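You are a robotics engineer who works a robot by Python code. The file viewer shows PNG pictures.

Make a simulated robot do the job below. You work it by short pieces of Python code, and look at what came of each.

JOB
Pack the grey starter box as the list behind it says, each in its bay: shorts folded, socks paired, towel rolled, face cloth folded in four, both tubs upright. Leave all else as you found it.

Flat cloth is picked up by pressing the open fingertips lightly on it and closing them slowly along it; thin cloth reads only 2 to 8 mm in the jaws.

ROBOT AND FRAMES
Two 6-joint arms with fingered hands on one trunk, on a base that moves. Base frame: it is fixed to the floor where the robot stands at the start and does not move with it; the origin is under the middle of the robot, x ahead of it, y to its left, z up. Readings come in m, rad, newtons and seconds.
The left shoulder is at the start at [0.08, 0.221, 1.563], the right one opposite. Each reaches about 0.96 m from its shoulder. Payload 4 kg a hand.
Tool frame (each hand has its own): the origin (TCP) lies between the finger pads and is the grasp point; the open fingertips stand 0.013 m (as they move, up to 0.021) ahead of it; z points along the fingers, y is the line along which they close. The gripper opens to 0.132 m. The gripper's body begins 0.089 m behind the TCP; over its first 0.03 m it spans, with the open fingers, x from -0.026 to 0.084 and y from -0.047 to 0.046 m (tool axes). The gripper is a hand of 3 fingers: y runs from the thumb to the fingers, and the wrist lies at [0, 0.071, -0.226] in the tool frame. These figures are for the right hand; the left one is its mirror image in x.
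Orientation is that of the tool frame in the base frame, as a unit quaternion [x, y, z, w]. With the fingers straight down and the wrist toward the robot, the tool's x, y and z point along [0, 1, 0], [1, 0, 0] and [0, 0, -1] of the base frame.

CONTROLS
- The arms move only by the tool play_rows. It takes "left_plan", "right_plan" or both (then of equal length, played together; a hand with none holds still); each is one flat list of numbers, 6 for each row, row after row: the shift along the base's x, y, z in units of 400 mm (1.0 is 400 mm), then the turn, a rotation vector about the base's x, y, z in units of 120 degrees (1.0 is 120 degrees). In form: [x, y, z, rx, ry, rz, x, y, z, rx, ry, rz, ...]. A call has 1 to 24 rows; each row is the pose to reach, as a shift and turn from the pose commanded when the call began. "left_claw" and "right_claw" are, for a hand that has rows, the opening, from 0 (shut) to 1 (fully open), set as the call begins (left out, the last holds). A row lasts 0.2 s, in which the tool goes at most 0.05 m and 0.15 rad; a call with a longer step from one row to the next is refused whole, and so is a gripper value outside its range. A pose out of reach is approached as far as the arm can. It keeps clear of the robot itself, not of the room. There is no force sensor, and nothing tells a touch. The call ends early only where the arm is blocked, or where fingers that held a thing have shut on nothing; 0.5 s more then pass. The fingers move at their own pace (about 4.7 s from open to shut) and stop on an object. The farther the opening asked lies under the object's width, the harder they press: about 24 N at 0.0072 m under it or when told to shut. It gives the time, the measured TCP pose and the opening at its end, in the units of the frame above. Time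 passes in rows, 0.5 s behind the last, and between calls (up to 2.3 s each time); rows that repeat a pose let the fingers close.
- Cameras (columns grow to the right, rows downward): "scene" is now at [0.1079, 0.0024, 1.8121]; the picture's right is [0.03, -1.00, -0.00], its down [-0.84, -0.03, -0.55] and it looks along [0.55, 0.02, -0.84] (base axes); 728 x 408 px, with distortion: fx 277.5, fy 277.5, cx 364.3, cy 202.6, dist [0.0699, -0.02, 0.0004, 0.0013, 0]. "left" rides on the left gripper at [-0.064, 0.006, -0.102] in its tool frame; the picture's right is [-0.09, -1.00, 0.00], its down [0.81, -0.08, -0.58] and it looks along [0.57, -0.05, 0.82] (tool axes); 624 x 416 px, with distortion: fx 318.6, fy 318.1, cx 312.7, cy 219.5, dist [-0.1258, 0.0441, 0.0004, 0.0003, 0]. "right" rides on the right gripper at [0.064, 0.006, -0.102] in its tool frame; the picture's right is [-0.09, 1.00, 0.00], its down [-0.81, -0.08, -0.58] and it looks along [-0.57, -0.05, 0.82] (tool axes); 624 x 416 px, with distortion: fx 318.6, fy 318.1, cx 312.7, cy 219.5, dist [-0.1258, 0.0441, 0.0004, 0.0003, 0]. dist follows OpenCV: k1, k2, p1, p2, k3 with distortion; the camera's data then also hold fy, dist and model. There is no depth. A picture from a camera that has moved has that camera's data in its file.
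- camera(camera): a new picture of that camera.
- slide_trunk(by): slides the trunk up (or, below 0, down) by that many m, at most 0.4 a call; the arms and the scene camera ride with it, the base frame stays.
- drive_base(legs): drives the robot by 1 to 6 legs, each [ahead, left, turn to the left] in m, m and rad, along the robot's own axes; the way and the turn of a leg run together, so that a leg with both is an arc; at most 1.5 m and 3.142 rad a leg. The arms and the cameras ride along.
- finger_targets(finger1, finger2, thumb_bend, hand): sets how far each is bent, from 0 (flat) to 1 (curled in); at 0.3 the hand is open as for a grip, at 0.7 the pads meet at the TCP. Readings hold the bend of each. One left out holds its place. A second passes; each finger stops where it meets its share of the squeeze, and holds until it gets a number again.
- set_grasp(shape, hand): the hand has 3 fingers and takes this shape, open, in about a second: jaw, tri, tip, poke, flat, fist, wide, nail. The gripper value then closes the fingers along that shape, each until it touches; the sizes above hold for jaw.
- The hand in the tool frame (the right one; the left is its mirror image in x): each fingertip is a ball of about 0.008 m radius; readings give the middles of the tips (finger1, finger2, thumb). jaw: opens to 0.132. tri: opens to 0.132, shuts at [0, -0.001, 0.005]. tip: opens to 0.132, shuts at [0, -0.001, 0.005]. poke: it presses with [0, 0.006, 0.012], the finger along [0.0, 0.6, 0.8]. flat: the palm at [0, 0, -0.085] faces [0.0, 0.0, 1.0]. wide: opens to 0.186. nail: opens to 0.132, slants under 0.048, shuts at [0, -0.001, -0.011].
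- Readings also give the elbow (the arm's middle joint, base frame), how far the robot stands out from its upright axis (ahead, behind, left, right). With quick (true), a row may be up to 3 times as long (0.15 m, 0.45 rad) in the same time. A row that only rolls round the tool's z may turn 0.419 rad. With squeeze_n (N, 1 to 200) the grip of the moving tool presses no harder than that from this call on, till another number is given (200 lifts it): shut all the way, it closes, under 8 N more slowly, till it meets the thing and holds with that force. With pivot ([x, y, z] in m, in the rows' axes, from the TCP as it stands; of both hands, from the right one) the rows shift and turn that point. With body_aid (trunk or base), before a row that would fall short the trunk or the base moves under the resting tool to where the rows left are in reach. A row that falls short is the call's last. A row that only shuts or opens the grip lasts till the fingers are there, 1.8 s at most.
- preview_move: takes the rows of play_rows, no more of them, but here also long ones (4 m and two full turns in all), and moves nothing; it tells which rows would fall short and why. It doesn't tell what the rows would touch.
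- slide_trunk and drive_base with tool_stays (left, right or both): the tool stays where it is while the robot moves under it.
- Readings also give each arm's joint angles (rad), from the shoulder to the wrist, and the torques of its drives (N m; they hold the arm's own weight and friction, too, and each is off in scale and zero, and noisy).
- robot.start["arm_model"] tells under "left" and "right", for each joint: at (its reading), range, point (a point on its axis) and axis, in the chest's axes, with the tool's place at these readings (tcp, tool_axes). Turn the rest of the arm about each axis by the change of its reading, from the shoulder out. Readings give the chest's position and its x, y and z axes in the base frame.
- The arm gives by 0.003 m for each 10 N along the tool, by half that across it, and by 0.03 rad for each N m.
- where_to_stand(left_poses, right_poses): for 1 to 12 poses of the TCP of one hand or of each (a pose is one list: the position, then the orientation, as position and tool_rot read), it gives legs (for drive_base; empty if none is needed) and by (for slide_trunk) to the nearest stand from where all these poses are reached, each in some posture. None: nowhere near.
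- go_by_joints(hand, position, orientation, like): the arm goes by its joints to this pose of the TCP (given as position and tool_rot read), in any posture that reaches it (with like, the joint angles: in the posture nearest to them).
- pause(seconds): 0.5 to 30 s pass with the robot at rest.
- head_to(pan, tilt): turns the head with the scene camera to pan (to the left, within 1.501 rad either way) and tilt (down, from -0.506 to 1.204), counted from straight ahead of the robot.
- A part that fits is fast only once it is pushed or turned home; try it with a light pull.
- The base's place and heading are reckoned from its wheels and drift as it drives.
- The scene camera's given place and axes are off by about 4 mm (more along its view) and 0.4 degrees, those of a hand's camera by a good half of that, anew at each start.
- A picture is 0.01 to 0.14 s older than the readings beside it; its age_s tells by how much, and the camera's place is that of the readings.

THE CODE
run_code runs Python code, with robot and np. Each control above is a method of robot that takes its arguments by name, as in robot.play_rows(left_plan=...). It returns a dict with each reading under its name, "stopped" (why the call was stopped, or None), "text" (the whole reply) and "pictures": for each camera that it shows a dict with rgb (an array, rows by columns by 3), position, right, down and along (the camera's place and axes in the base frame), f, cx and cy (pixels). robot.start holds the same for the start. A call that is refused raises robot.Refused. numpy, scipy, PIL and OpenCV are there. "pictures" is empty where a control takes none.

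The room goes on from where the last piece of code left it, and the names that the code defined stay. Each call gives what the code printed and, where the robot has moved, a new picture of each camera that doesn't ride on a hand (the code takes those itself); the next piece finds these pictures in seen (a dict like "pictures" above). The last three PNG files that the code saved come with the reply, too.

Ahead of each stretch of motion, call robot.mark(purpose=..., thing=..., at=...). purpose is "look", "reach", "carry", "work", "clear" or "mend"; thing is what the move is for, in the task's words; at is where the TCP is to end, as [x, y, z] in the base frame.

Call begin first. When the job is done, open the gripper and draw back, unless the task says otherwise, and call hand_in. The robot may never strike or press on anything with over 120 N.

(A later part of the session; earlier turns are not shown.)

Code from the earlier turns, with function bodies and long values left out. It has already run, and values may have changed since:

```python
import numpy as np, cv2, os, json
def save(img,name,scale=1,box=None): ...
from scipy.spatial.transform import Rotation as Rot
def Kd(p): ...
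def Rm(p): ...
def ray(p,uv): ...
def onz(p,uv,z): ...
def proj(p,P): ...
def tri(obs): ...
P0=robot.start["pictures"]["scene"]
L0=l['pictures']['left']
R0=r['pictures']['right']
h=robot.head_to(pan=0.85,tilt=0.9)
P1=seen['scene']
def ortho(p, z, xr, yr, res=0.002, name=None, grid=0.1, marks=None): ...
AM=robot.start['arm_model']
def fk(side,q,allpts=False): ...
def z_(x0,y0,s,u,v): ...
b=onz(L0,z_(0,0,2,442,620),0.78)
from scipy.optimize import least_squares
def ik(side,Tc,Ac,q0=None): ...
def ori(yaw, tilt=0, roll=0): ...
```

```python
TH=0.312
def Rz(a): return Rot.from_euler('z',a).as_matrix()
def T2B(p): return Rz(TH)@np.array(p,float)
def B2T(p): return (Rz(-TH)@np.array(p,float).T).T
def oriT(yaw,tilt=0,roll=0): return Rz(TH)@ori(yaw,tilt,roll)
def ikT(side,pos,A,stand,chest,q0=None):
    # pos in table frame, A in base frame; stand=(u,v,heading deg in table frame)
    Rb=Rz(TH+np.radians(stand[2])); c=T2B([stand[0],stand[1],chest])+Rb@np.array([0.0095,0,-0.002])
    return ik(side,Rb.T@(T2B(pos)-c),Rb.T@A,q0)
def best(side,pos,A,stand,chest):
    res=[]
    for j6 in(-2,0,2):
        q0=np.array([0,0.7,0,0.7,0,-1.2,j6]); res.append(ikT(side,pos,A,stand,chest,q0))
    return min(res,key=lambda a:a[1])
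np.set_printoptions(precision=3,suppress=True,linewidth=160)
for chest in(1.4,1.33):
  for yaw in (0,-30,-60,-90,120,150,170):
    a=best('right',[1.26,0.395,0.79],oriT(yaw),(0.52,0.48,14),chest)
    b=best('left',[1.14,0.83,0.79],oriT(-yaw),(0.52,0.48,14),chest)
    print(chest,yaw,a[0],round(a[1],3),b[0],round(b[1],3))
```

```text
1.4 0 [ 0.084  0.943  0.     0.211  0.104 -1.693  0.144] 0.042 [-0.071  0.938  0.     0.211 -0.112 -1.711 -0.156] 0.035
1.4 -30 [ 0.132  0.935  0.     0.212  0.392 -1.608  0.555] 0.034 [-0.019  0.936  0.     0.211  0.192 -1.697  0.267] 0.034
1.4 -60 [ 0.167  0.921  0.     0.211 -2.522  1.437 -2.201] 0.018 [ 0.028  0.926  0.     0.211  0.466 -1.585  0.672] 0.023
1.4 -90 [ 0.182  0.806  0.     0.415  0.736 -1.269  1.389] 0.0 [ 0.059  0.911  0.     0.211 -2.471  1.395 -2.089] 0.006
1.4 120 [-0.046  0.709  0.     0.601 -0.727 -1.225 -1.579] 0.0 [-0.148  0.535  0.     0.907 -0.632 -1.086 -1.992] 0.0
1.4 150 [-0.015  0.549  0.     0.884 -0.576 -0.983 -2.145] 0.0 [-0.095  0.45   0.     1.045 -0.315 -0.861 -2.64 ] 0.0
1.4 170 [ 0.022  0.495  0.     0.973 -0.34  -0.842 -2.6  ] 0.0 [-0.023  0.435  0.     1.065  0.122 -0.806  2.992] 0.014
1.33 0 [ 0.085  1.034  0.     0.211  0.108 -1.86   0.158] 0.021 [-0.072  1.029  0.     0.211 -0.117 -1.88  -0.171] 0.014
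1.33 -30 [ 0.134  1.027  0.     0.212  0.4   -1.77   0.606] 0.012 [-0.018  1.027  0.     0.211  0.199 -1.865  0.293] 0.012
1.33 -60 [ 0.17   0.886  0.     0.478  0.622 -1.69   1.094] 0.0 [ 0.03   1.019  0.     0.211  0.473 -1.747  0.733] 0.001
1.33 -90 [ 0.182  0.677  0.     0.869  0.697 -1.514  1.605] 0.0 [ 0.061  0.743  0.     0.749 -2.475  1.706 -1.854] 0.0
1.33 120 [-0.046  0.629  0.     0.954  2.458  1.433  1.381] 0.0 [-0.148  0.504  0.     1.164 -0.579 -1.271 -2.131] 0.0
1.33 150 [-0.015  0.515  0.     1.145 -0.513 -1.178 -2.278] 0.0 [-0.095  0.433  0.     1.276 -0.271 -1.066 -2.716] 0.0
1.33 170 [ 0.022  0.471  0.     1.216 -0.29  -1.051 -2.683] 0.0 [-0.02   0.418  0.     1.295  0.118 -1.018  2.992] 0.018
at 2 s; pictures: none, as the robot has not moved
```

```python
from scipy.spatial.transform import Slerp
ST={'r':h}
def meas(side,r_=None):
    r_=r_ or ST['r']; return np.array(r_[side+'_position']),Rot.from_quat(r_[side+'_tool_rot']).as_matrix()
CMD={s_:meas(s_) for s_ in('left','right')}
def upd(r_):
    if 'left_position' in r_: ST['r']=r_
    return r_
def resync():
    for s_ in('left','right'): CMD[s_]=meas(s_)
def stand():
    x,y,hd=ST['r']['robot x, y, heading']; p_=B2T([x,y,0]); return p_[0],p_[1],np.degrees(hd-TH)
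def brief(r_=None):
    r_=r_ or ST['r']
    print('t',r_['t'],'stopped',r_['stopped'],'stand',np.round(stand(),3),'chest',r_['chest position'][2])
    for s_ in('left','right'):
        p_,A=meas(s_,r_); print(' ',s_,'T',np.round(B2T(p_),4),'err',np.round(B2T(p_-CMD[s_][0])*1000,1),'rot',round(np.degrees(Rot.from_matrix(A@CMD[s_][1].T).magnitude()),1),'gap',r_[s_+'_finger_gap'],'q',np.round(r_[s_+'_joint angles'],2))
def seg(a,b,n,ease=False):
    s_=np.arange(1,n+1)/n
    if ease: s_=0.5-0.5*np.cos(np.pi*s_)
    rv=Rot.from_matrix(b[1]@a[1].T).as_rotvec()
    return [(a[0]+(b[0]-a[0])*k,Rot.from_rotvec(rv*k).as_matrix()@a[1]) for k in s_]
def nsteps(a,b,v=0.04,w=0.13):
    return max(1,int(np.ceil(max(np.linalg.norm(b[0]-a[0])/v,Rot.from_matrix(b[1]@a[1].T).magnitude()/w))))
def play(L=None,R=None,lc=None,rc=None,**kw):
    n=max(len(L or []),len(R or [])); i=0
    if L and len(L)<n: L=L+[L[-1]]*(n-len(L))
    if R and len(R)<n: R=R+[R[-1]]*(n-len(R))
    nch=int(np.ceil(n/24)); sz=int(np.ceil(n/nch))
    while i<n:
        a=dict(kw)
        for s_,P_,c in(('left',L,lc),('right',R,rc)):
            if P_:
                p0,A0=CMD[s_]; rows=[]
                for p_,A in P_[i:i+sz]:
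                    rows+=list((p_-p0)/0.4)+list(Rot.from_matrix(A@A0.T).as_rotvec()/np.radians(120))
                a[s_+'_plan']=[float(x) for x in rows]
                if c is not None and i==0: a[s_+'_claw']=float(c)
        r_=upd(robot.play_rows(**a))
        for s_,P_ in(('left',L),('right',R)):
            if P_: CMD[s_]=P_[min(i+sz,n)-1]
        if r_['stopped']:
            print('STOPPED',r_['stopped']); print(r_['text'][:600]); return r_
        i+=sz
    return r_
def check(side,poses,st=None,chest=None,verbose=False):
    st=st or stand(); chest=chest or ST['r']['chest position'][2]
    q=np.array(ST['r'][side+'_joint angles']); worst=0; jump=0; qs=[]
    for k,(p_,A) in enumerate(poses):
        q2,e=ikT(side,B2T(p_),A,st,chest,q); jump=max(jump,np.abs(q2-q).max()) if k else 0; q=q2; worst=max(worst,e); qs.append(q)
        if verbose or e>0.002: print('  ',side,k,np.round(B2T(p_),3),np.round(q,2),round(e,4))
    qs=np.array(qs); print(side,'worst',round(worst,4),'jump',round(jump,2),'min',np.round(qs.min(0),2),'max',np.round(qs.max(0),2))
    return qs
def drive_to(u,v,hd,**kw):
    x,y,h0=ST['r']['robot x, y, heading']; tgt=T2B([u,v,0]); dth=TH+np.radians(hd)-h0
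    d=Rz(-h0-dth/2)@(tgt-np.array([x,y,0])); d/=np.sinc(dth/2/np.pi)
    old=(np.array([x,y,0]),h0)
    r_=upd(robot.drive_base(legs=[[float(d[0]),float(d[1]),float(dth)]],**kw))
    x2,y2,h2=r_['robot x, y, heading']
    for s_ in('left','right'):
        if kw.get('tool_stays') in(s_,'both'): continue
        Rr=Rz(h2-h0); CMD[s_]=(Rr@(CMD[s_][0]-old[0])+np.array([x2,y2,0]),Rr@CMD[s_][1])
    return r_
def trunk(to,**kw):
    z0=ST['r']['chest position'][2]; r_=upd(robot.slide_trunk(by=float(to-z0),**kw)); dz=r_['chest position'][2]-z0
    for s_ in('left','right'):
        if kw.get('tool_stays') in(s_,'both'): continue
        CMD[s_]=(CMD[s_][0]+[0,0,dz],CMD[s_][1])
    return r_
def cam(n): return robot.camera(camera=n)['pictures'][n]
gl=(np.array([0.46,0.45,1.16]),ori(-75)); gr=(np.array([0.46,-0.45,1.16]),ori(75))
L=seg(CMD['left'],gl,13,False); R=seg(CMD['right'],gr,13,False)
check('left',L); check('right',R)
```

```text
left 0 [0.674 0.042 0.998] [ 0.03  0.89  0.    0.38 -0.09 -2.   -0.14] 0.0099
   left 1 [0.665 0.062 1.012] [ 0.05  0.94  0.    0.29 -0.17 -2.   -0.26] 0.0237
   left 2 [0.657 0.082 1.025] [ 0.06  1.07  0.    0.04 -0.24 -1.91 -0.35] 0.0353
   left 3 [0.649 0.103 1.039] [ 0.08  1.07  0.    0.04 -0.32 -1.94 -0.48] 0.0483
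   left 4 [0.641 0.123 1.052] [ 0.11  1.08  0.    0.04 -0.4  -1.95 -0.6 ] 0.0616
   left 5 [0.633 0.144 1.066] [ 0.13  1.09  0.    0.04 -0.47 -1.96 -0.73] 0.0751
   left 6 [0.625 0.164 1.079] [ 0.15  1.1   0.    0.04 -0.54 -1.96 -0.86] 0.0887
   left 7 [0.617 0.185 1.093] [ 0.18  1.11  0.    0.04 -0.6  -1.96 -0.99] 0.1023
   left 8 [0.608 0.205 1.106] [ 0.21  1.12  0.    0.04 -0.65 -1.94 -1.13] 0.1159
   left 9 [0.6   0.226 1.12 ] [ 0.25  1.13  0.    0.04 -0.69 -1.92 -1.26] 0.1294
   left 10 [0.592 0.246 1.133] [ 0.29  1.14  0.    0.04 -0.72 -1.89 -1.4 ] 0.1426
   left 11 [0.584 0.267 1.147] [ 0.33  1.16  0.    0.04 -0.74 -1.86 -1.54] 0.1555
   left 12 [0.576 0.287 1.16 ] [ 0.38  1.18  0.    0.04 -0.74 -1.82 -1.68] 0.1677
left worst 0.1677 jump 0.24 min [ 0.03  0.89  0.    0.04 -0.74 -2.   -1.68] max [ 0.38  1.18  0.    0.38 -0.09 -1.82 -0.14]
   right 0 [ 0.466 -0.418  0.946] [ 0.05  0.69  0.    0.58 -0.11 -2.   -0.16] 0.0187
   right 1 [ 0.452 -0.43   0.964] [ 0.07  0.76  0.    0.46 -0.19 -2.   -0.28] 0.0341
   right 2 [ 0.438 -0.443  0.982] [ 0.08  0.83  0.    0.35 -0.27 -2.   -0.4 ] 0.0479
   right 3 [ 0.425 -0.456  1.   ] [ 0.1   0.89  0.    0.26 -0.34 -2.   -0.52] 0.0606
   right 4 [ 0.411 -0.468  1.017] [ 0.12  1.01  0.    0.04 -0.4  -1.92 -0.6 ] 0.0714
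   right 5 [ 0.397 -0.481  1.035] [ 0.14  1.03  0.    0.04 -0.47 -1.93 -0.72] 0.0838
   right 6 [ 0.383 -0.494  1.053] [ 0.17  1.04  0.    0.04 -0.54 -1.94 -0.85] 0.0963
   right 7 [ 0.369 -0.506  1.071] [ 0.2   1.06  0.    0.04 -0.6  -1.94 -0.99] 0.1087
   right 8 [ 0.355 -0.519  1.089] [ 0.23  1.08  0.    0.04 -0.65 -1.92 -1.12] 0.1211
   right 9 [ 0.341 -0.532  1.107] [ 0.26  1.1   0.    0.04 -0.69 -1.91 -1.26] 0.1332
   right 10 [ 0.327 -0.544  1.124] [ 0.3   1.13  0.    0.04 -0.72 -1.88 -1.4 ] 0.1451
   right 11 [ 0.314 -0.557  1.142] [ 0.33  1.15  0.    0.04 -0.74 -1.85 -1.54] 0.1565
   right 12 [ 0.3   -0.569  1.16 ] [ 0.38  1.18  0.    0.04 -0.74 -1.82 -1.68] 0.1672
right worst 0.1672 jump 0.21 min [ 0.05  0.69  0.    0.04 -0.74 -2.   -1.68] max [ 0.38  1.18  0.    0.58 -0.11 -1.82 -0.16]
at 2 s; pictures: none, as the robot has not moved
```

```python
def lean(A,dirdeg,ang):
    d=np.radians(dirdeg); ax=np.array([np.sin(d),-np.cos(d),0])  # tilts -z toward dir
    return Rot.from_rotvec(ax*np.radians(ang)).as_matrix()@A
print(lean(ori(0),0,30)[:,2])
gl=(np.array([0.47,0.47,1.03]),lean(ori(-80),20,15)); gr=(np.array([0.47,-0.47,1.03]),lean(ori(80),-20,15))
def seg2(a,b,n,pw=1.5):
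    o=seg(a,b,n); s_=(np.arange(1,n+1)/n)
    return [(np.r_[o[i][0][:2],a[0][2]+(b[0][2]-a[0][2])*s_[i]**pw],o[i][1]) for i in range(n)]
L=seg2(CMD['left'],gl,12); R=seg2(CMD['right'],gr,12)
check('left',L); check('right',R);
```

```text
[ 0.5    0.    -0.866]
   left 0 [0.674 0.045 0.986] [ 0.03  0.83  0.    0.47 -0.12 -2.   -0.14] 0.0061
   left 1 [0.667 0.068 0.988] [ 0.04  0.8   0.    0.5  -0.22 -2.   -0.28] 0.0174
   left 2 [0.659 0.092 0.99 ] [ 0.06  0.72  0.    0.63 -0.33 -2.   -0.43] 0.028
   left 3 [0.652 0.115 0.993] [ 0.08  0.48  0.    1.08 -0.46 -2.   -0.65] 0.0288
   left 4 [0.644 0.139 0.997] [ 0.11  0.39  0.    1.24 -0.55 -2.   -0.82] 0.0199
   left 5 [0.637 0.162 1.001] [ 0.13  0.33  0.    1.35 -0.63 -2.   -0.96] 0.0068
left worst 0.0288 jump 0.45 min [ 0.03  0.01  0.    0.47 -0.74 -2.   -1.78] max [ 0.43  0.83  0.    1.84 -0.12 -1.42 -0.14]
   right 0 [ 0.465 -0.421  0.931] [ 0.04  0.6   0.    0.7  -0.13 -2.   -0.17] 0.0085
   right 1 [ 0.451 -0.436  0.935] [ 0.06  0.54  0.    0.82 -0.24 -2.   -0.31] 0.0145
   right 2 [ 0.436 -0.452  0.941] [ 0.08  0.44  0.    1.   -0.35 -2.   -0.47] 0.016
   right 3 [ 0.421 -0.467  0.948] [ 0.1   0.36  0.    1.15 -0.45 -2.   -0.63] 0.0118
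   right 4 [ 0.406 -0.483  0.956] [ 0.12  0.31  0.    1.26 -0.54 -2.   -0.78] 0.0035
right worst 0.016 jump 0.18 min [ 0.04  0.01  0.    0.7  -0.73 -2.   -1.78] max [ 0.43  0.6   0.    1.84 -0.13 -1.42 -0.17]
at 2 s; pictures: none, as the robot has not moved
```

```python
def park(side,n=12):
    sg=1 if side=='left' else -1; p0=CMD[side][0]; p1=np.array([0.47,0.47*sg,1.03]); out=[]
    for k in np.arange(1,n+1)/n:
        p_=p0+(p1-p0)*k; p_[2]=p0[2]+(p1[2]-p0[2])*k**1.5
        out.append((p_,lean(ori(-80*sg*k),20*sg,15*min(1,k*3.2))))
    return out
L=park('left'); R=park('right')
a=check('left',L); b=check('right',R)
robot.mark(purpose="reach",thing="shorts",at=list(T2B([0.75,0.1,1.03])))
play(L,R); brief()
drive_to(0.38,0.50,8); upd(robot.head_to(pan=0,tilt=1.1)); brief(); print(ST['r']['text'])
```

```text
left 0 [0.674 0.045 0.986] [ 0.03  0.77  0.    0.57 -0.12 -2.   -0.14] 0.0116
   left 1 [0.667 0.068 0.988] [ 0.04  0.59  0.    0.89 -0.24 -2.   -0.3 ] 0.0225
   left 2 [0.659 0.092 0.99 ] [ 0.06  0.42  0.    1.19 -0.35 -2.   -0.46] 0.0173
   left 3 [0.652 0.115 0.993] [ 0.07  0.34  0.    1.33 -0.45 -2.   -0.6 ] 0.0067
left worst 0.0225 jump 0.32 min [ 0.03  0.01  0.    0.57 -0.71 -2.   -1.78] max [ 0.43  0.77  0.    1.84 -0.12 -1.42 -0.14]
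   right 0 [ 0.465 -0.421  0.931] [ 0.04  0.52  0.    0.85 -0.13 -2.   -0.17] 0.0087
   right 1 [ 0.451 -0.436  0.935] [ 0.06  0.4   0.    1.08 -0.24 -2.   -0.31] 0.0074
right worst 0.0087 jump 0.22 min [ 0.04  0.01  0.    0.85 -0.7  -2.   -1.78] max [ 0.43  0.52  0.    1.84 -0.13 -1.42 -0.17]
t 2.4 stopped None stand [ -0.001   0.001 -17.934] chest 1.5626
  left T [0.679 0.029 0.985] err [  87.6 -274.5  -44.6] rot 79.1 gap 0.1319 q [ 0.02  0.81  0.    0.53 -0.04 -2.02 -0.05]
  right T [ 0.479 -0.408  0.929] err [ 175.8  183.3 -101.4] rot 79.8 gap 0.1319 q [ 0.03  0.59  0.    0.74 -0.04 -2.02 -0.06]
t 8.1 stopped None stand [0.386 0.5   7.678] chest 1.5626
  left T [0.984 0.816 0.986] err [ 193.4 -212.9  -44.5] rot 78.8 gap 0.1319 q [ 0.02  0.8   0.    0.55 -0.04 -2.02 -0.05]
  right T [0.99  0.335 0.928] err [  73.   237.8 -101.8] rot 80.0 gap 0.1319 q [ 0.03  0.59  0.    0.74 -0.04 -2.02 -0.06]
t: 8.1
left_position: [0.686, 1.0784, 0.9855]
left_tool_rot: [0.549, 0.836, 0.01, 0.0]
left_finger_gap: 0.1319
left_shape: jaw
left_bend: [0.3, 0.3, 0.3]
left_fingertips: [[-0.0118, 0.0739, 0.0044], [0.0116, 0.0733, 0.0049], [0.0002, -0.0747, 0.0038]]
left_joint angles: [0.016, 0.798, 0.0, 0.55, -0.045, -2.025, -0.052]
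left_joint torques: [-0.55, 15.88, 1.29, 2.49, -0.16, -0.77, -0.09]
left_elbow: [0.453, 0.957, 1.328]
right_position: [0.8394, 0.6227, 0.9282]
right_tool_rot: [0.525, 0.851, 0.003, 0.005]
right_finger_gap: 0.1319
right_shape: jaw
right_bend: [0.3, 0.3, 0.3]
right_fingertips: [[0.0118, 0.0734, 0.0046], [-0.0116, 0.074, 0.0049], [0.0002, -0.0752, 0.004]]
right_joint angles: [0.031, 0.592, 0.0, 0.745, -0.042, -2.021, -0.058]
right_joint torques: [2.18, 19.81, 1.5, 6.28, -0.11, -0.63, 0.15]
right_elbow: [0.599, 0.523, 1.273]
trunk travel left (down, up): [-0.815, 0.025]
robot x, y, heading: [0.2143, 0.5943, 0.446]
stands out: [0.76, 0.29, 0.29, 0.3]
chest position: [0.2163, 0.5947, 1.5626]
chest axes: [[0.9036, 0.4284, -0.0036], [-0.4284, 0.9036, 0.0], [0.0033, 0.0016, 1.0]]
head pan, tilt: [0.002, 1.098]
at 8 s; pictures: scene
```

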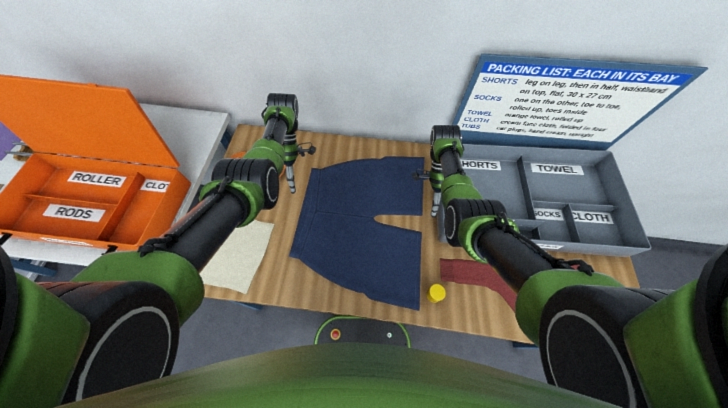

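```python
resync()
P2=seen['scene']; L2=cam('left'); R2=cam('right')
def toT(p):
    q=dict(p)
    for k in('position','right','down','along'): q[k]=B2T(np.array(p[k]))
    return q
save(L2['rgb'],'l.png',2); save(R2['rgb'],'r.png',2)
ortho(toT(P2),0.78,(0.5,1.45),(-0.45,1.35),0.0013,'a.png')
rows=[0,0,0.05,0,0,0, 0,0,0.1,0,0,0]
pv=robot.preview_move(left_plan=rows); print(pv)
```

```text
{'stopped': None, 'text': 'left hand would fall short: row 1, 2 (row 1: joint 5 at its end (1 is at the shoulder); short by 0.018 m and 0.0 rad; no clear posture reaches the last pose from here; it does with the base 0.424 m ahead and -0.424 to the left; it does with the tool turned by [0.209, -0.489, 0.0] rad about the base axes; with body_aid the robot looks for a place from which the rows are in reach)\nleft fingertips at the last pose, as now bent (base frame): [[0.757, 1.096, 1.023], [0.747, 1.118, 1.024], [0.615, 1.048, 1.022]]', 'left hand would fall short': 'row 1, 2 (row 1: joint 5 at its end (1 is at the shoulder); short by 0.018 m and 0.0 rad; no clear posture reaches the last pose from here; it does with the base 0.424 m ahead and -0.424 to the left; it does with the tool turned by [0.209, -0.489, 0.0] rad about the base axes; with body_aid the robot looks for a place from which the rows are in reach)', 'left fingertips at the last pose, as now bent (base frame)': [[0.757, 1.096, 1.023], [0.747, 1.118, 1.024], [0.615, 1.048, 1.022]], 'pictures': {}}
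at 8 s; pictures: scene, l.png, r.png, a.png
```

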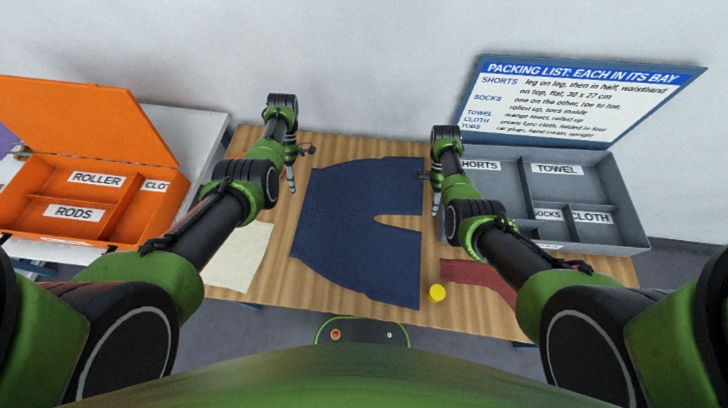

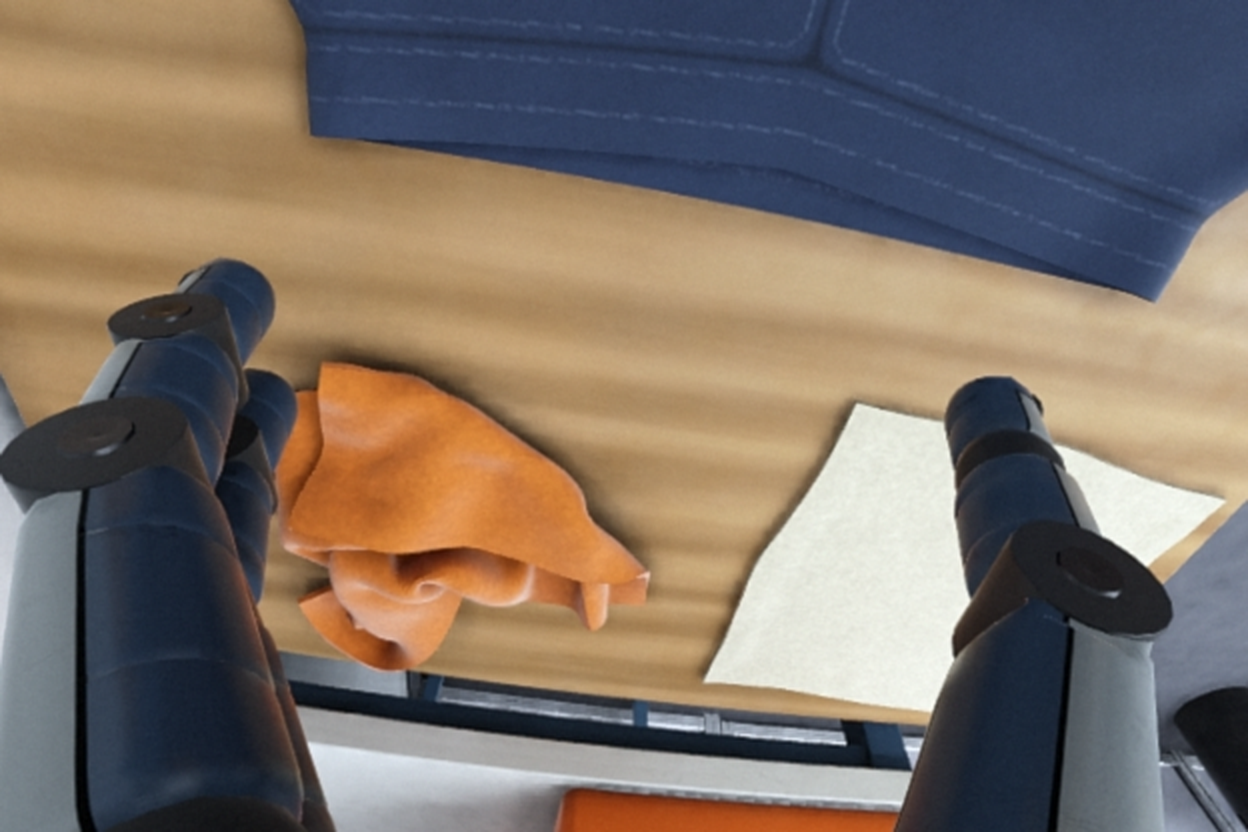

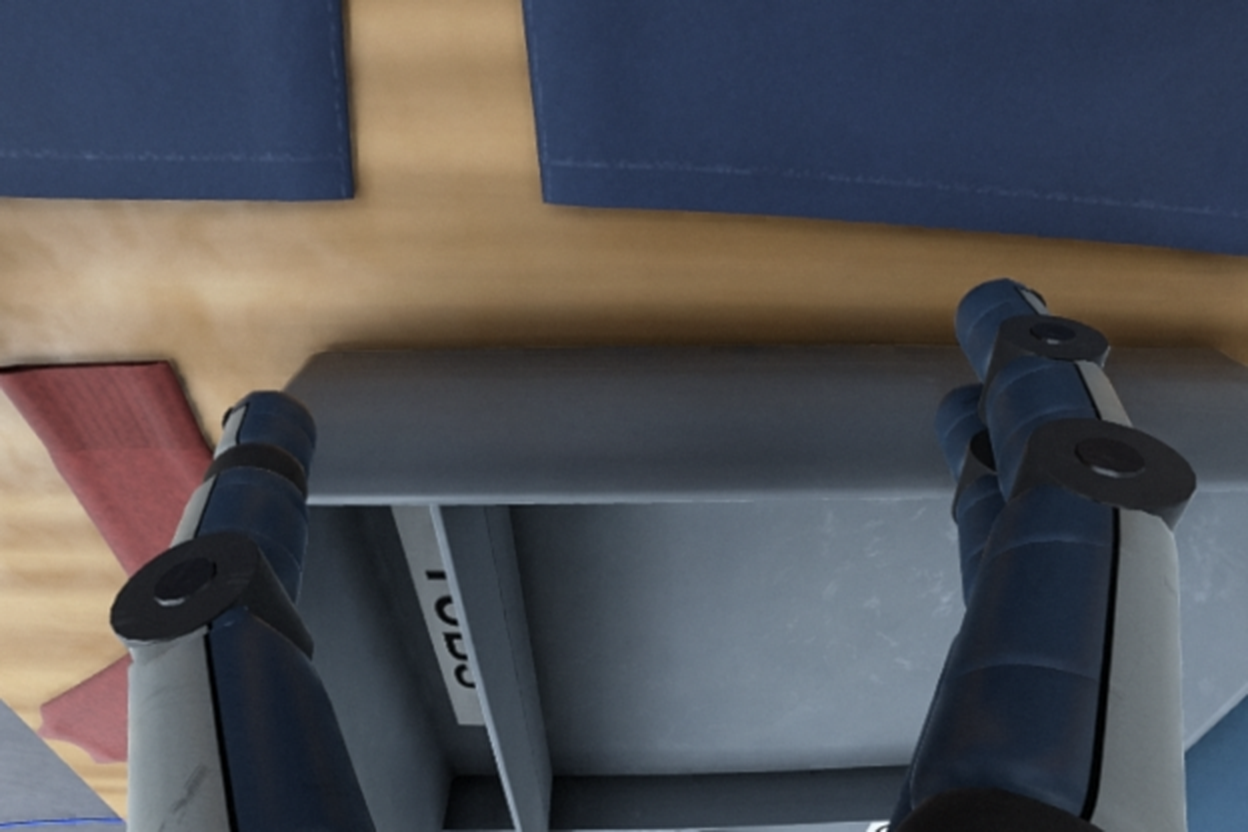

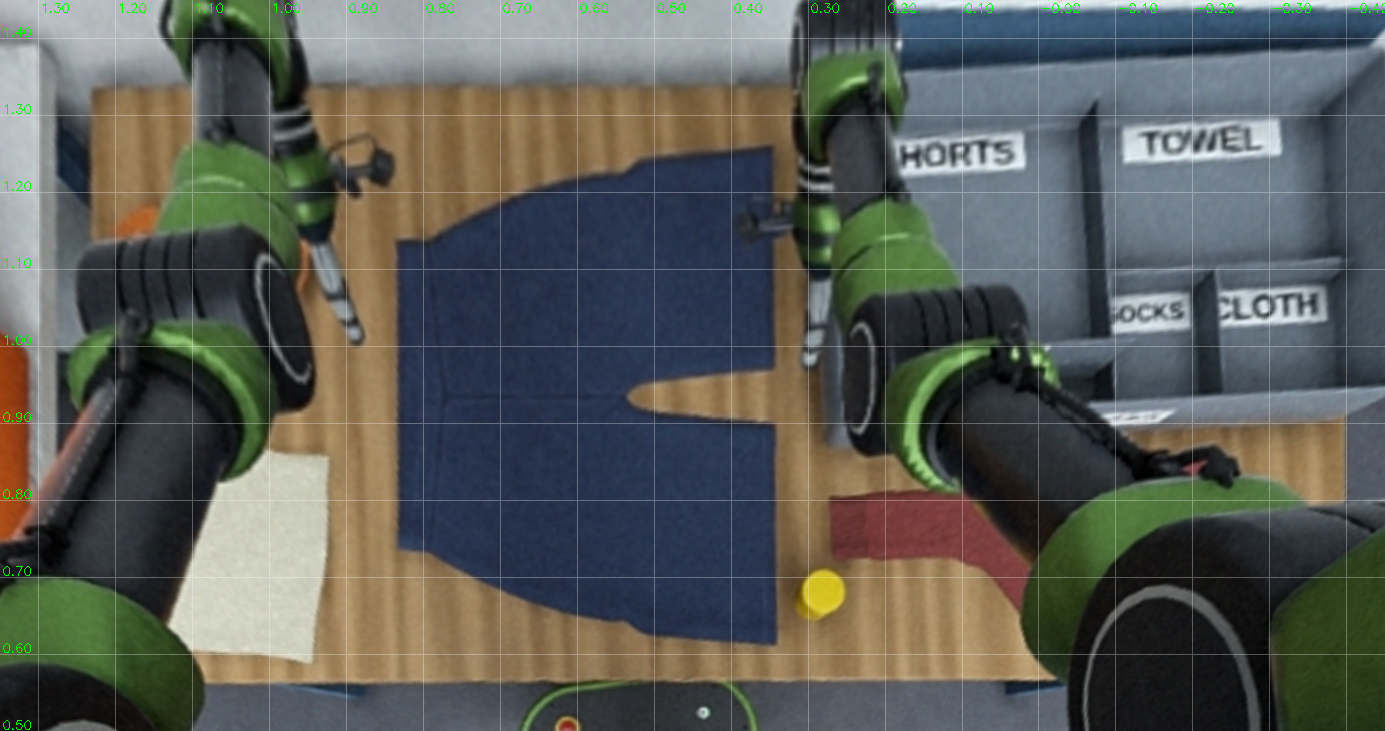

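```python
ortho(toT(L2),0.78,(0.5,1.35),(0.7,1.35),0.001,'b.png')
ortho(toT(R2),0.78,(0.6,1.35),(-0.15,0.55),0.001,'c.png')
save(P2['rgb'],'a.png',6,(230,140,460,325))
```

```text
at 8 s; pictures: b.png, c.png, a.png
```

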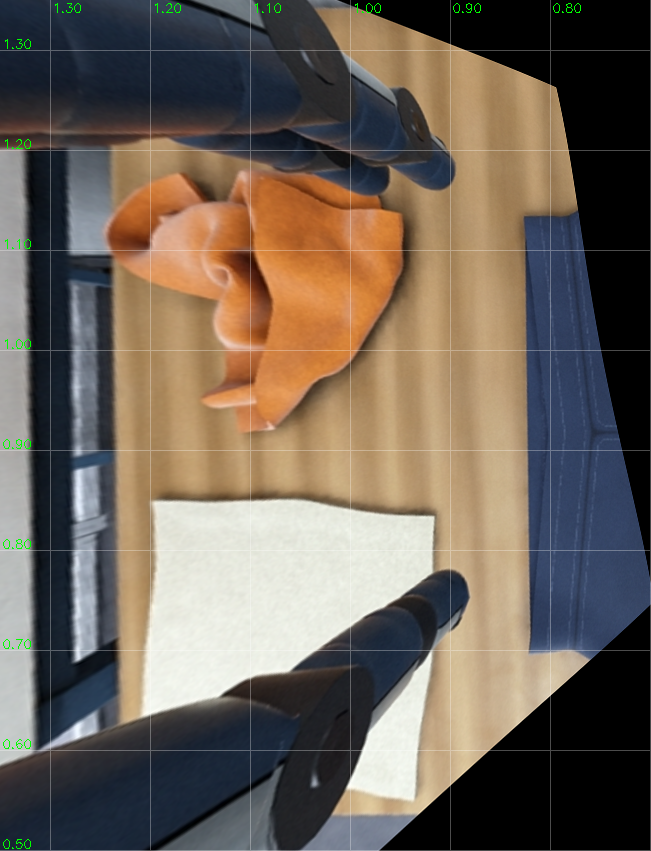

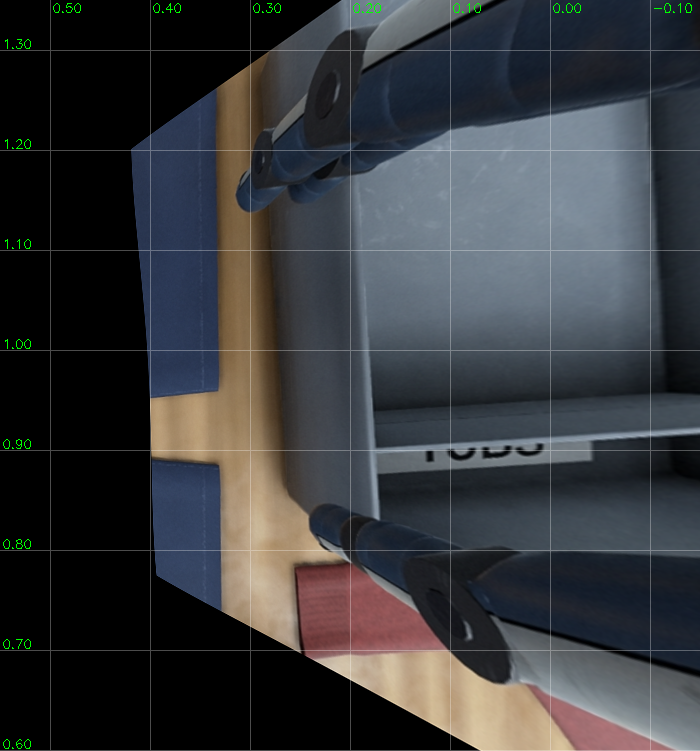

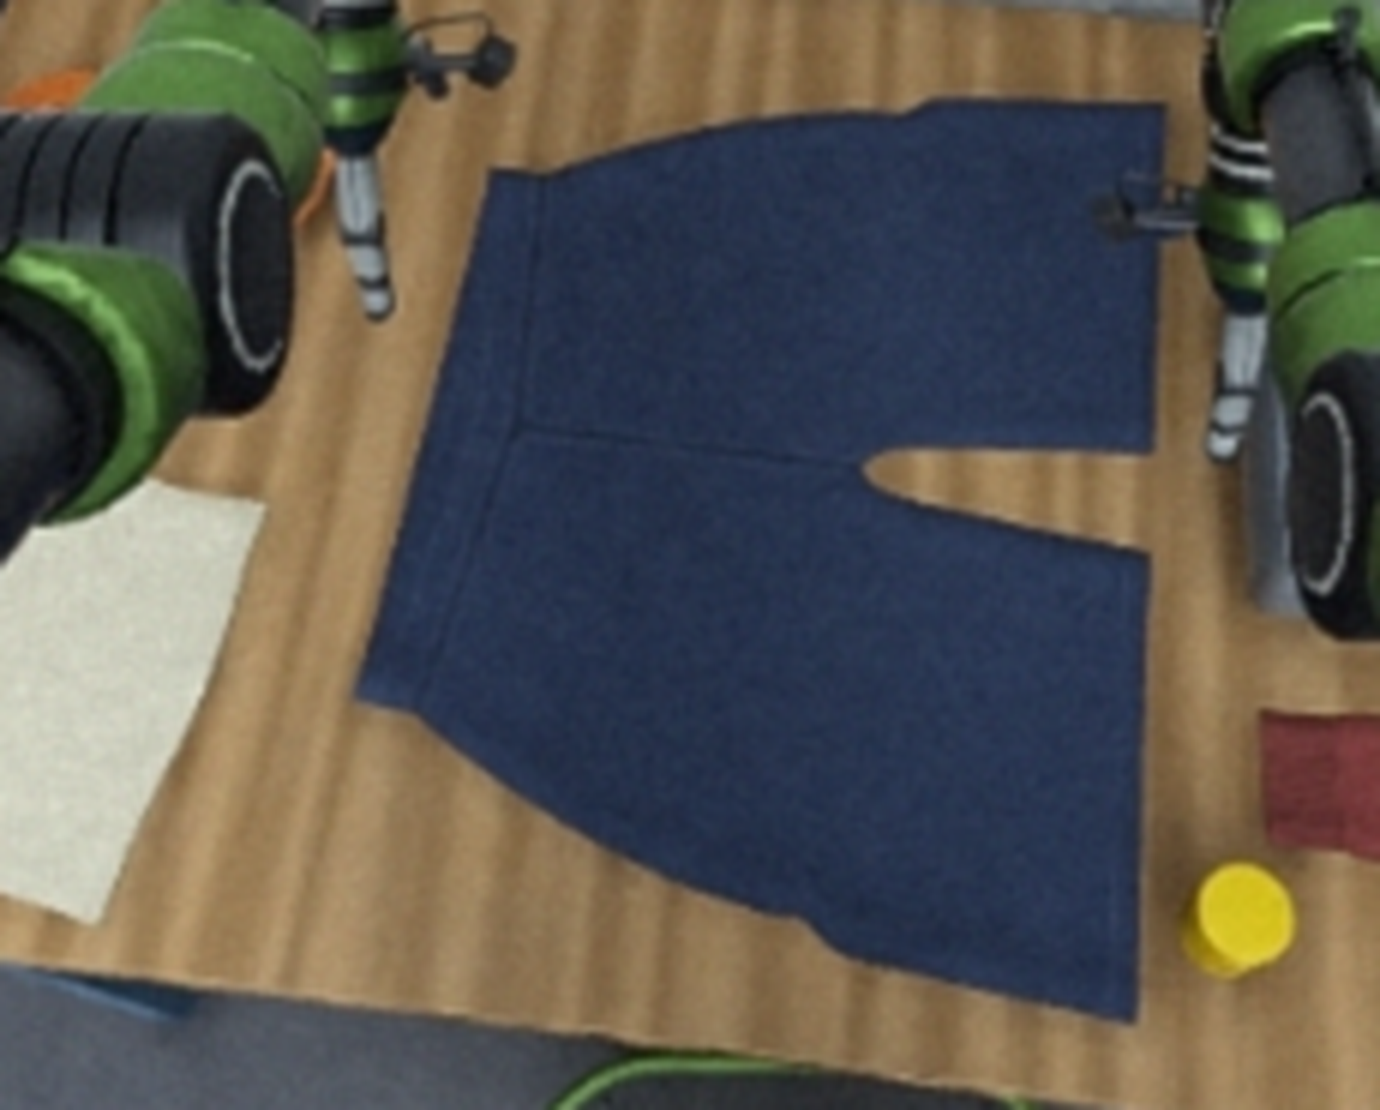

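```python
CAL={'scene':np.zeros(6),'left':np.zeros(6),'right':np.zeros(6)}
def fix(p,name,c=None):
    c=CAL[name] if c is None else c
    M=Rm(p); U,_,Vt=np.linalg.svd(M); M=U@Vt
    M2=Rot.from_rotvec(c[:3]).as_matrix()@M
    q=dict(p); q['right'],q['down'],q['along']=M2; q['position']=np.array(p['position'])+M.T@c[3:]
    return q
S=lambda u,v:z_(230,140,6,u,v); H=lambda u,v:z_(0,0,2,u,v)
# (obs list, height over table or None)
PTS=[([(P2,'scene',S(491,169)),(L2,'left',H(311,136))],0.003),
([(P2,'scene',S(356,695)),(L2,'left',H(1155,302))],0.003),
([(P2,'scene',S(266,502)),(L2,'left',H(856,403))],0.002),
([(P2,'scene',S(97,924)),(L2,'left',H(1226,502))],0.002),
([(P2,'scene',S(517,428)),(L2,'left',H(818,62))],0.006),
([(P2,'scene',S(1150,552)),(R2,'right',H(355,198))],0.003),
([(P2,'scene',S(1154,453)),(R2,'right',H(545,202))],0.003),
([(P2,'scene',S(1260,710)),(R2,'right',H(168,361))],0.003),
([(P2,'scene',S(1267,846)),(R2,'right',H(-3,368))],0.003),
([(P0,'scene',z_(260,160,8,427,260)),(L0,'left',H(231,204))],0.003),
([(P0,'scene',z_(260,160,8,450,368)),(L0,'left',H(386,152))],0.003),
([(P0,'scene',z_(180,10,4,6,788)),(L0,'left',H(490,792))],0.003),
([(P0,'scene',(333.5,377.5)),(L0,'left',H(1050,38))],None),
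([(P0,'scene',(391,380.5)),(R0,'right',H(221,32))],None)]
def tipB(side,i,r_=None):
    r_=r_ or ST['r']; p_,A=meas(side,r_); return p_+A@np.array(r_[side+'_fingertips'][i])
KN=[(P2,'scene',S(376,303),tipB('left',2)),(P2,'scene',S(1223,445),tipB('right',2))]
def solve(PTS,KN,show=True):
    X0=[tri([(p,uv) for p,n,uv in o])[0] for o,hh in PTS]
    def f(x):
        c={'scene':x[1:7],'left':x[7:13],'right':x[13:19]}; res=[]
        for k,(o,hh) in enumerate(PTS):
            X=x[19+3*k:22+3*k]
            for p,n,uv in o: res+=list((proj(fix(p,n,c[n]),X)[0]-uv)/(0.4 if n=='scene' else 0.7))
            if hh is not None: res.append((X[2]-x[0]-hh)/0.0015)
        for p,n,uv,X in KN: res+=list((proj(fix(p,n,c[n]),X)[0]-uv)/0.6)
        res+=list(c['scene']/[0.007,0.007,0.007,0.004,0.004,0.006])
        for n in('left','right'): res+=list(c[n]/[0.004,0.004,0.004,0.002,0.002,0.003])
        return np.array(res)
    r_=least_squares(f,np.r_[0.81,np.zeros(18),np.ravel(X0)],x_scale=0.01)
    cov=np.linalg.inv(r_.jac.T@r_.jac)
    if show: print('z',r_.x[0],'+-',np.sqrt(cov[0,0]),'cost',r_.cost); print(np.round(r_.x[1:19].reshape(3,6)*1000,1)); print(np.round(r_.fun,1))
    return r_.x
x=solve(PTS,KN)
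CAL['scene']=x[1:7];CAL['left']=x[7:13];CAL['right']=x[13:19]; ZT=x[0]
ortho(toT(fix(P2,'scene')),ZT+0.003,(0.5,1.45),(-0.45,1.35),0.0013,'a.png')
ortho(toT(fix(P0,'scene')),ZT+0.003,(0.5,1.45),(-0.45,1.35),0.0013,'b.png');
```

```text
z 0.8031667317264581 +- 0.0026188401473902084 cost 16.656817232956307
[[-2.6 -4.9  8.3  0.8  2.3  2.2]
 [ 5.   0.8  0.2  0.2 -1.2  2.8]
 [-0.9  2.  -0.9 -0.4 -0.4 -3.3]]
[-0.6 -0.5  0.1 -0.2 -0.1 -1.3  1.7 -0.8 -1.1  2.4  0.9  0.3 -0.1  0.5 -0.2  0.5 -0.1  0.1  0.6 -0.6  0.3 -1.1  0.3  0.2 -0.7  0.2 -0.3 -0.1 -0.  -0.2 -0.1
  0.6  0.2 -0.   0.3 -0.4 -0.1 -0.   0.2 -0.3  0.6 -0.3 -0.1 -0.2 -0.3 -1.3 -0.2  0.  -0.5  0.1  0.3  0.9 -0.3  0.2  0.2  0.3 -1.2  0.8  0.4 -0.7  0.7 -0.1
  0.   0.5  0.1  0.   0.  -0.1  0.4  0.2 -0.7  0.4 -0.4 -0.7  1.2  0.2  0.6  0.4  1.2  0.2  0.1  0.1 -0.6  0.9 -0.2  0.5 -0.2 -0.2 -0.2 -1.1]
at 8 s; pictures: a.png, b.png
```

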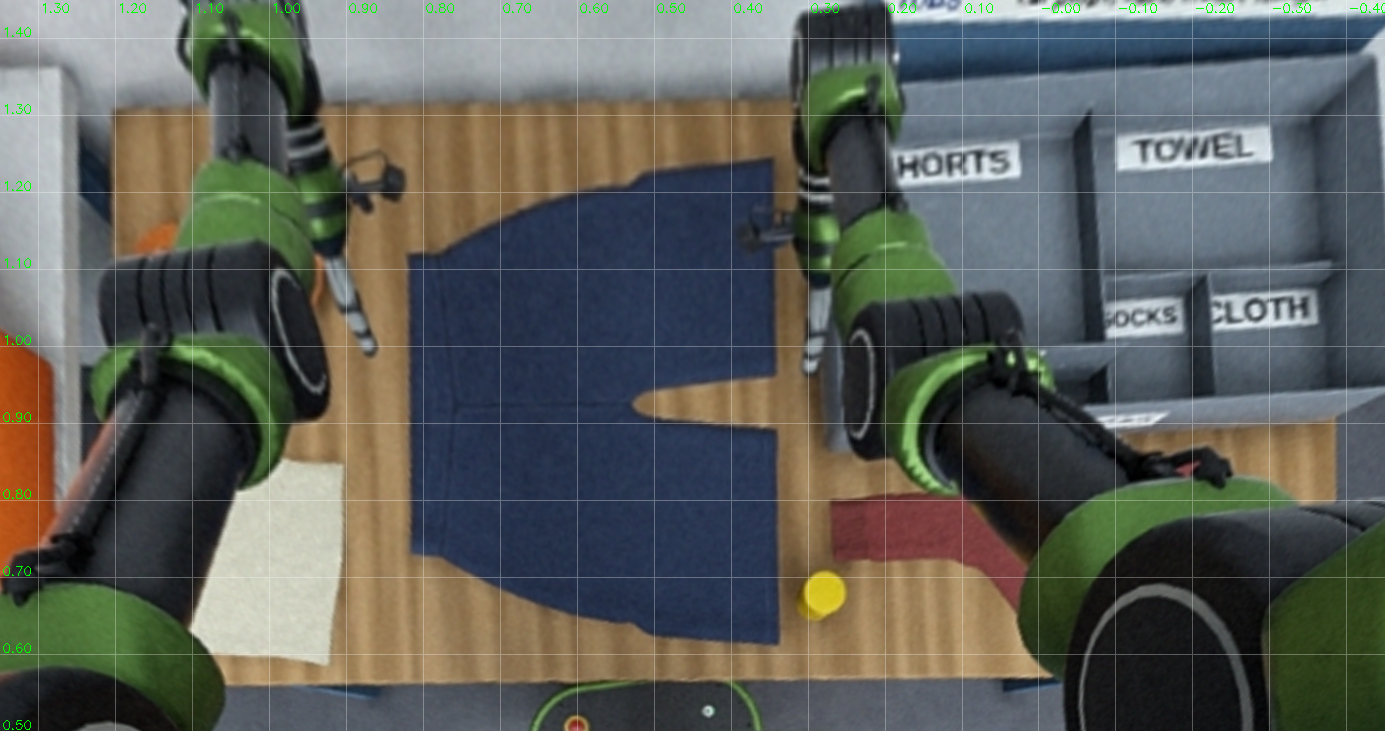

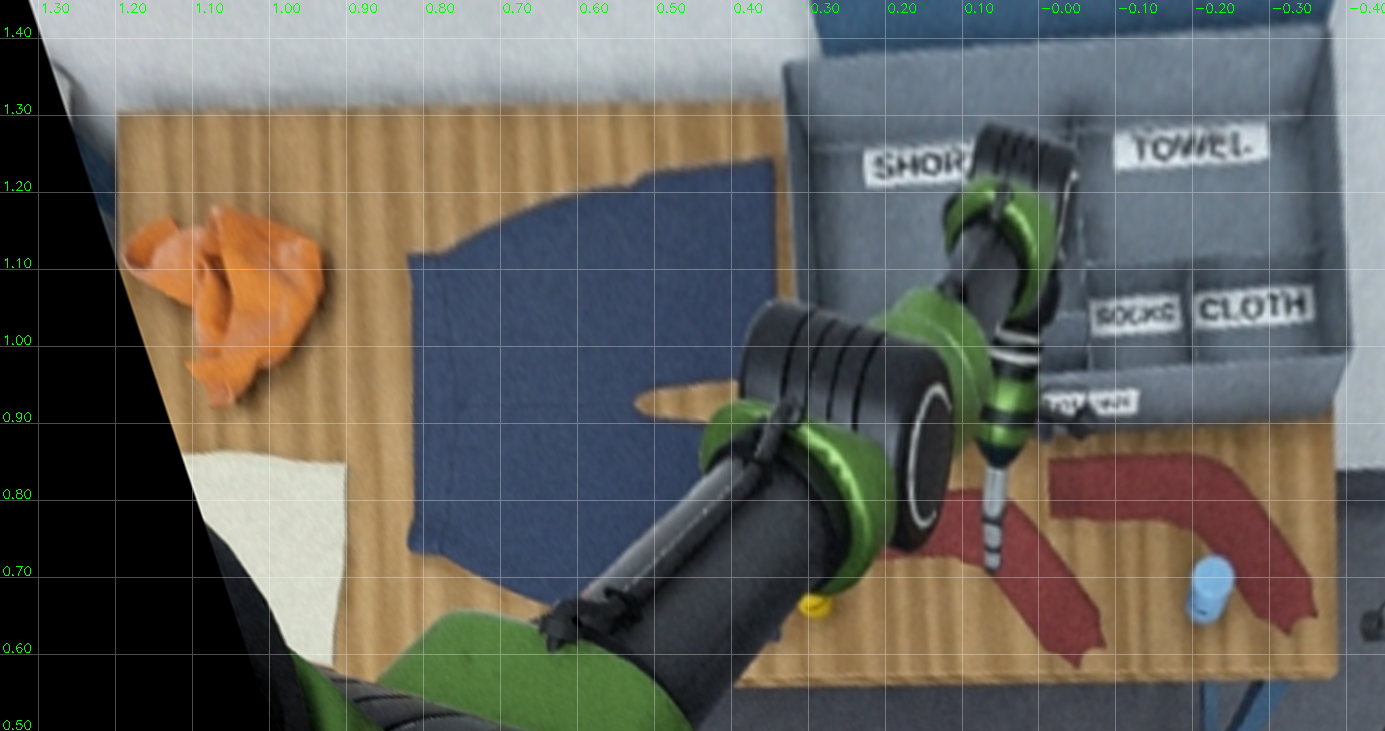

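```python
save(P2['rgb'],'a.png',6,(455,50,715,150))
def picT(n):
    return toT(fix(cam(n),n))
for chest in(1.42,1.38,1.35):
  for yaw in (-20,-35,-50):
    for su in (0.50,0.53,0.56,0.59):
      a=best('right',[1.215,0.38,0.82],oriT(yaw),(su,0.47,14),chest)
      b=best('left',[1.095,0.785,0.82],oriT(-yaw),(su,0.47,14),chest)
      if a[1]<0.002 and b[1]<0.002: print(chest,yaw,su,a[0],b[0])
```

```text
1.42 -35 0.53 [ 0.141  0.809  0.     0.441  0.446 -1.796  0.693] [-0.044  0.77   0.     0.516  0.278 -1.933  0.422]
1.42 -50 0.53 [ 0.161  0.705  0.     0.639  0.564 -1.764  0.947] [-0.017  0.706  0.     0.637  0.422 -1.907  0.671]
1.38 -35 0.5 [ 0.146  0.987  0.     0.211  0.439 -1.747  0.665] [-0.053  0.905  0.     0.378  0.283 -1.927  0.43 ]
1.38 -50 0.5 [ 0.165  0.816  0.     0.554 -2.577  1.788 -2.184] [-0.028  0.813  0.     0.559  0.432 -1.929  0.694]
at 8 s; pictures: a.png
```

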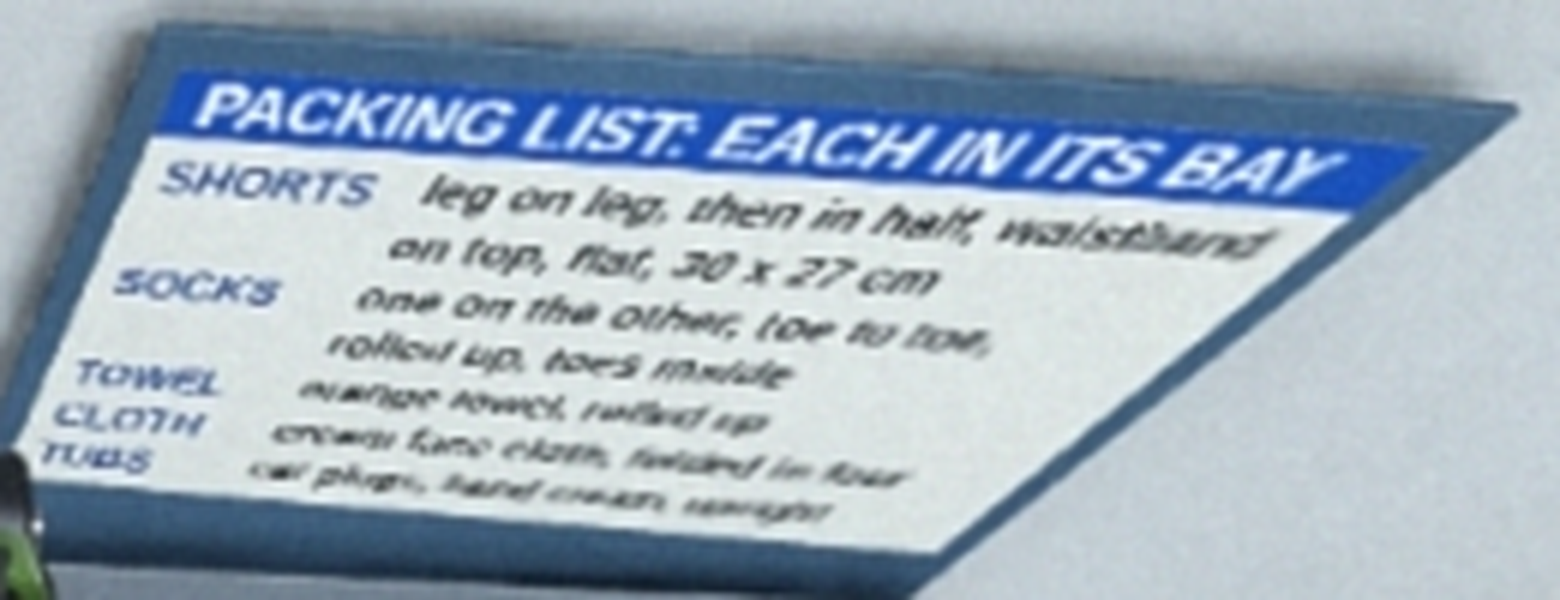

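```python
T0=toT(fix(P0,'scene'));T1=toT(fix(P1,'scene'));T2=toT(fix(P2,'scene'));TL0=toT(fix(L0,'left'));TR2=toT(fix(R2,'right'));TL2=toT(fix(L2,'left'))
A0=lambda u,v:z_(180,10,4,u,v); A1=lambda u,v:z_(420,55,5,u,v); A2=lambda u,v:z_(455,50,6,u,v)
print('board TL',tri([(T0,A0(77,131)),(T1,A1(227,66)),(T2,A2(160,22))]))
print('board TR',tri([(T0,A0(709,53)),(T1,A1(1132,273)),(T2,A2(1520,103))]))
save(P2['rgb'],'a.png',6,(430,130,670,270))
ortho(TR2,0.888,(0.8,1.35),(-0.15,0.45),0.001,'b.png');
```

```text
board TL (array([1.318, 0.266, 1.24 ]), [array([-0.6, -0.3]), array([0.3, 0.3]), array([-0.1,  0.1])])
board TR (array([ 1.321, -0.346,  1.245]), [array([ 0. , -0.8]), array([-0.2,  0.3]), array([-0.7,  0.6])])
at 8 s; pictures: a.png, b.png
```

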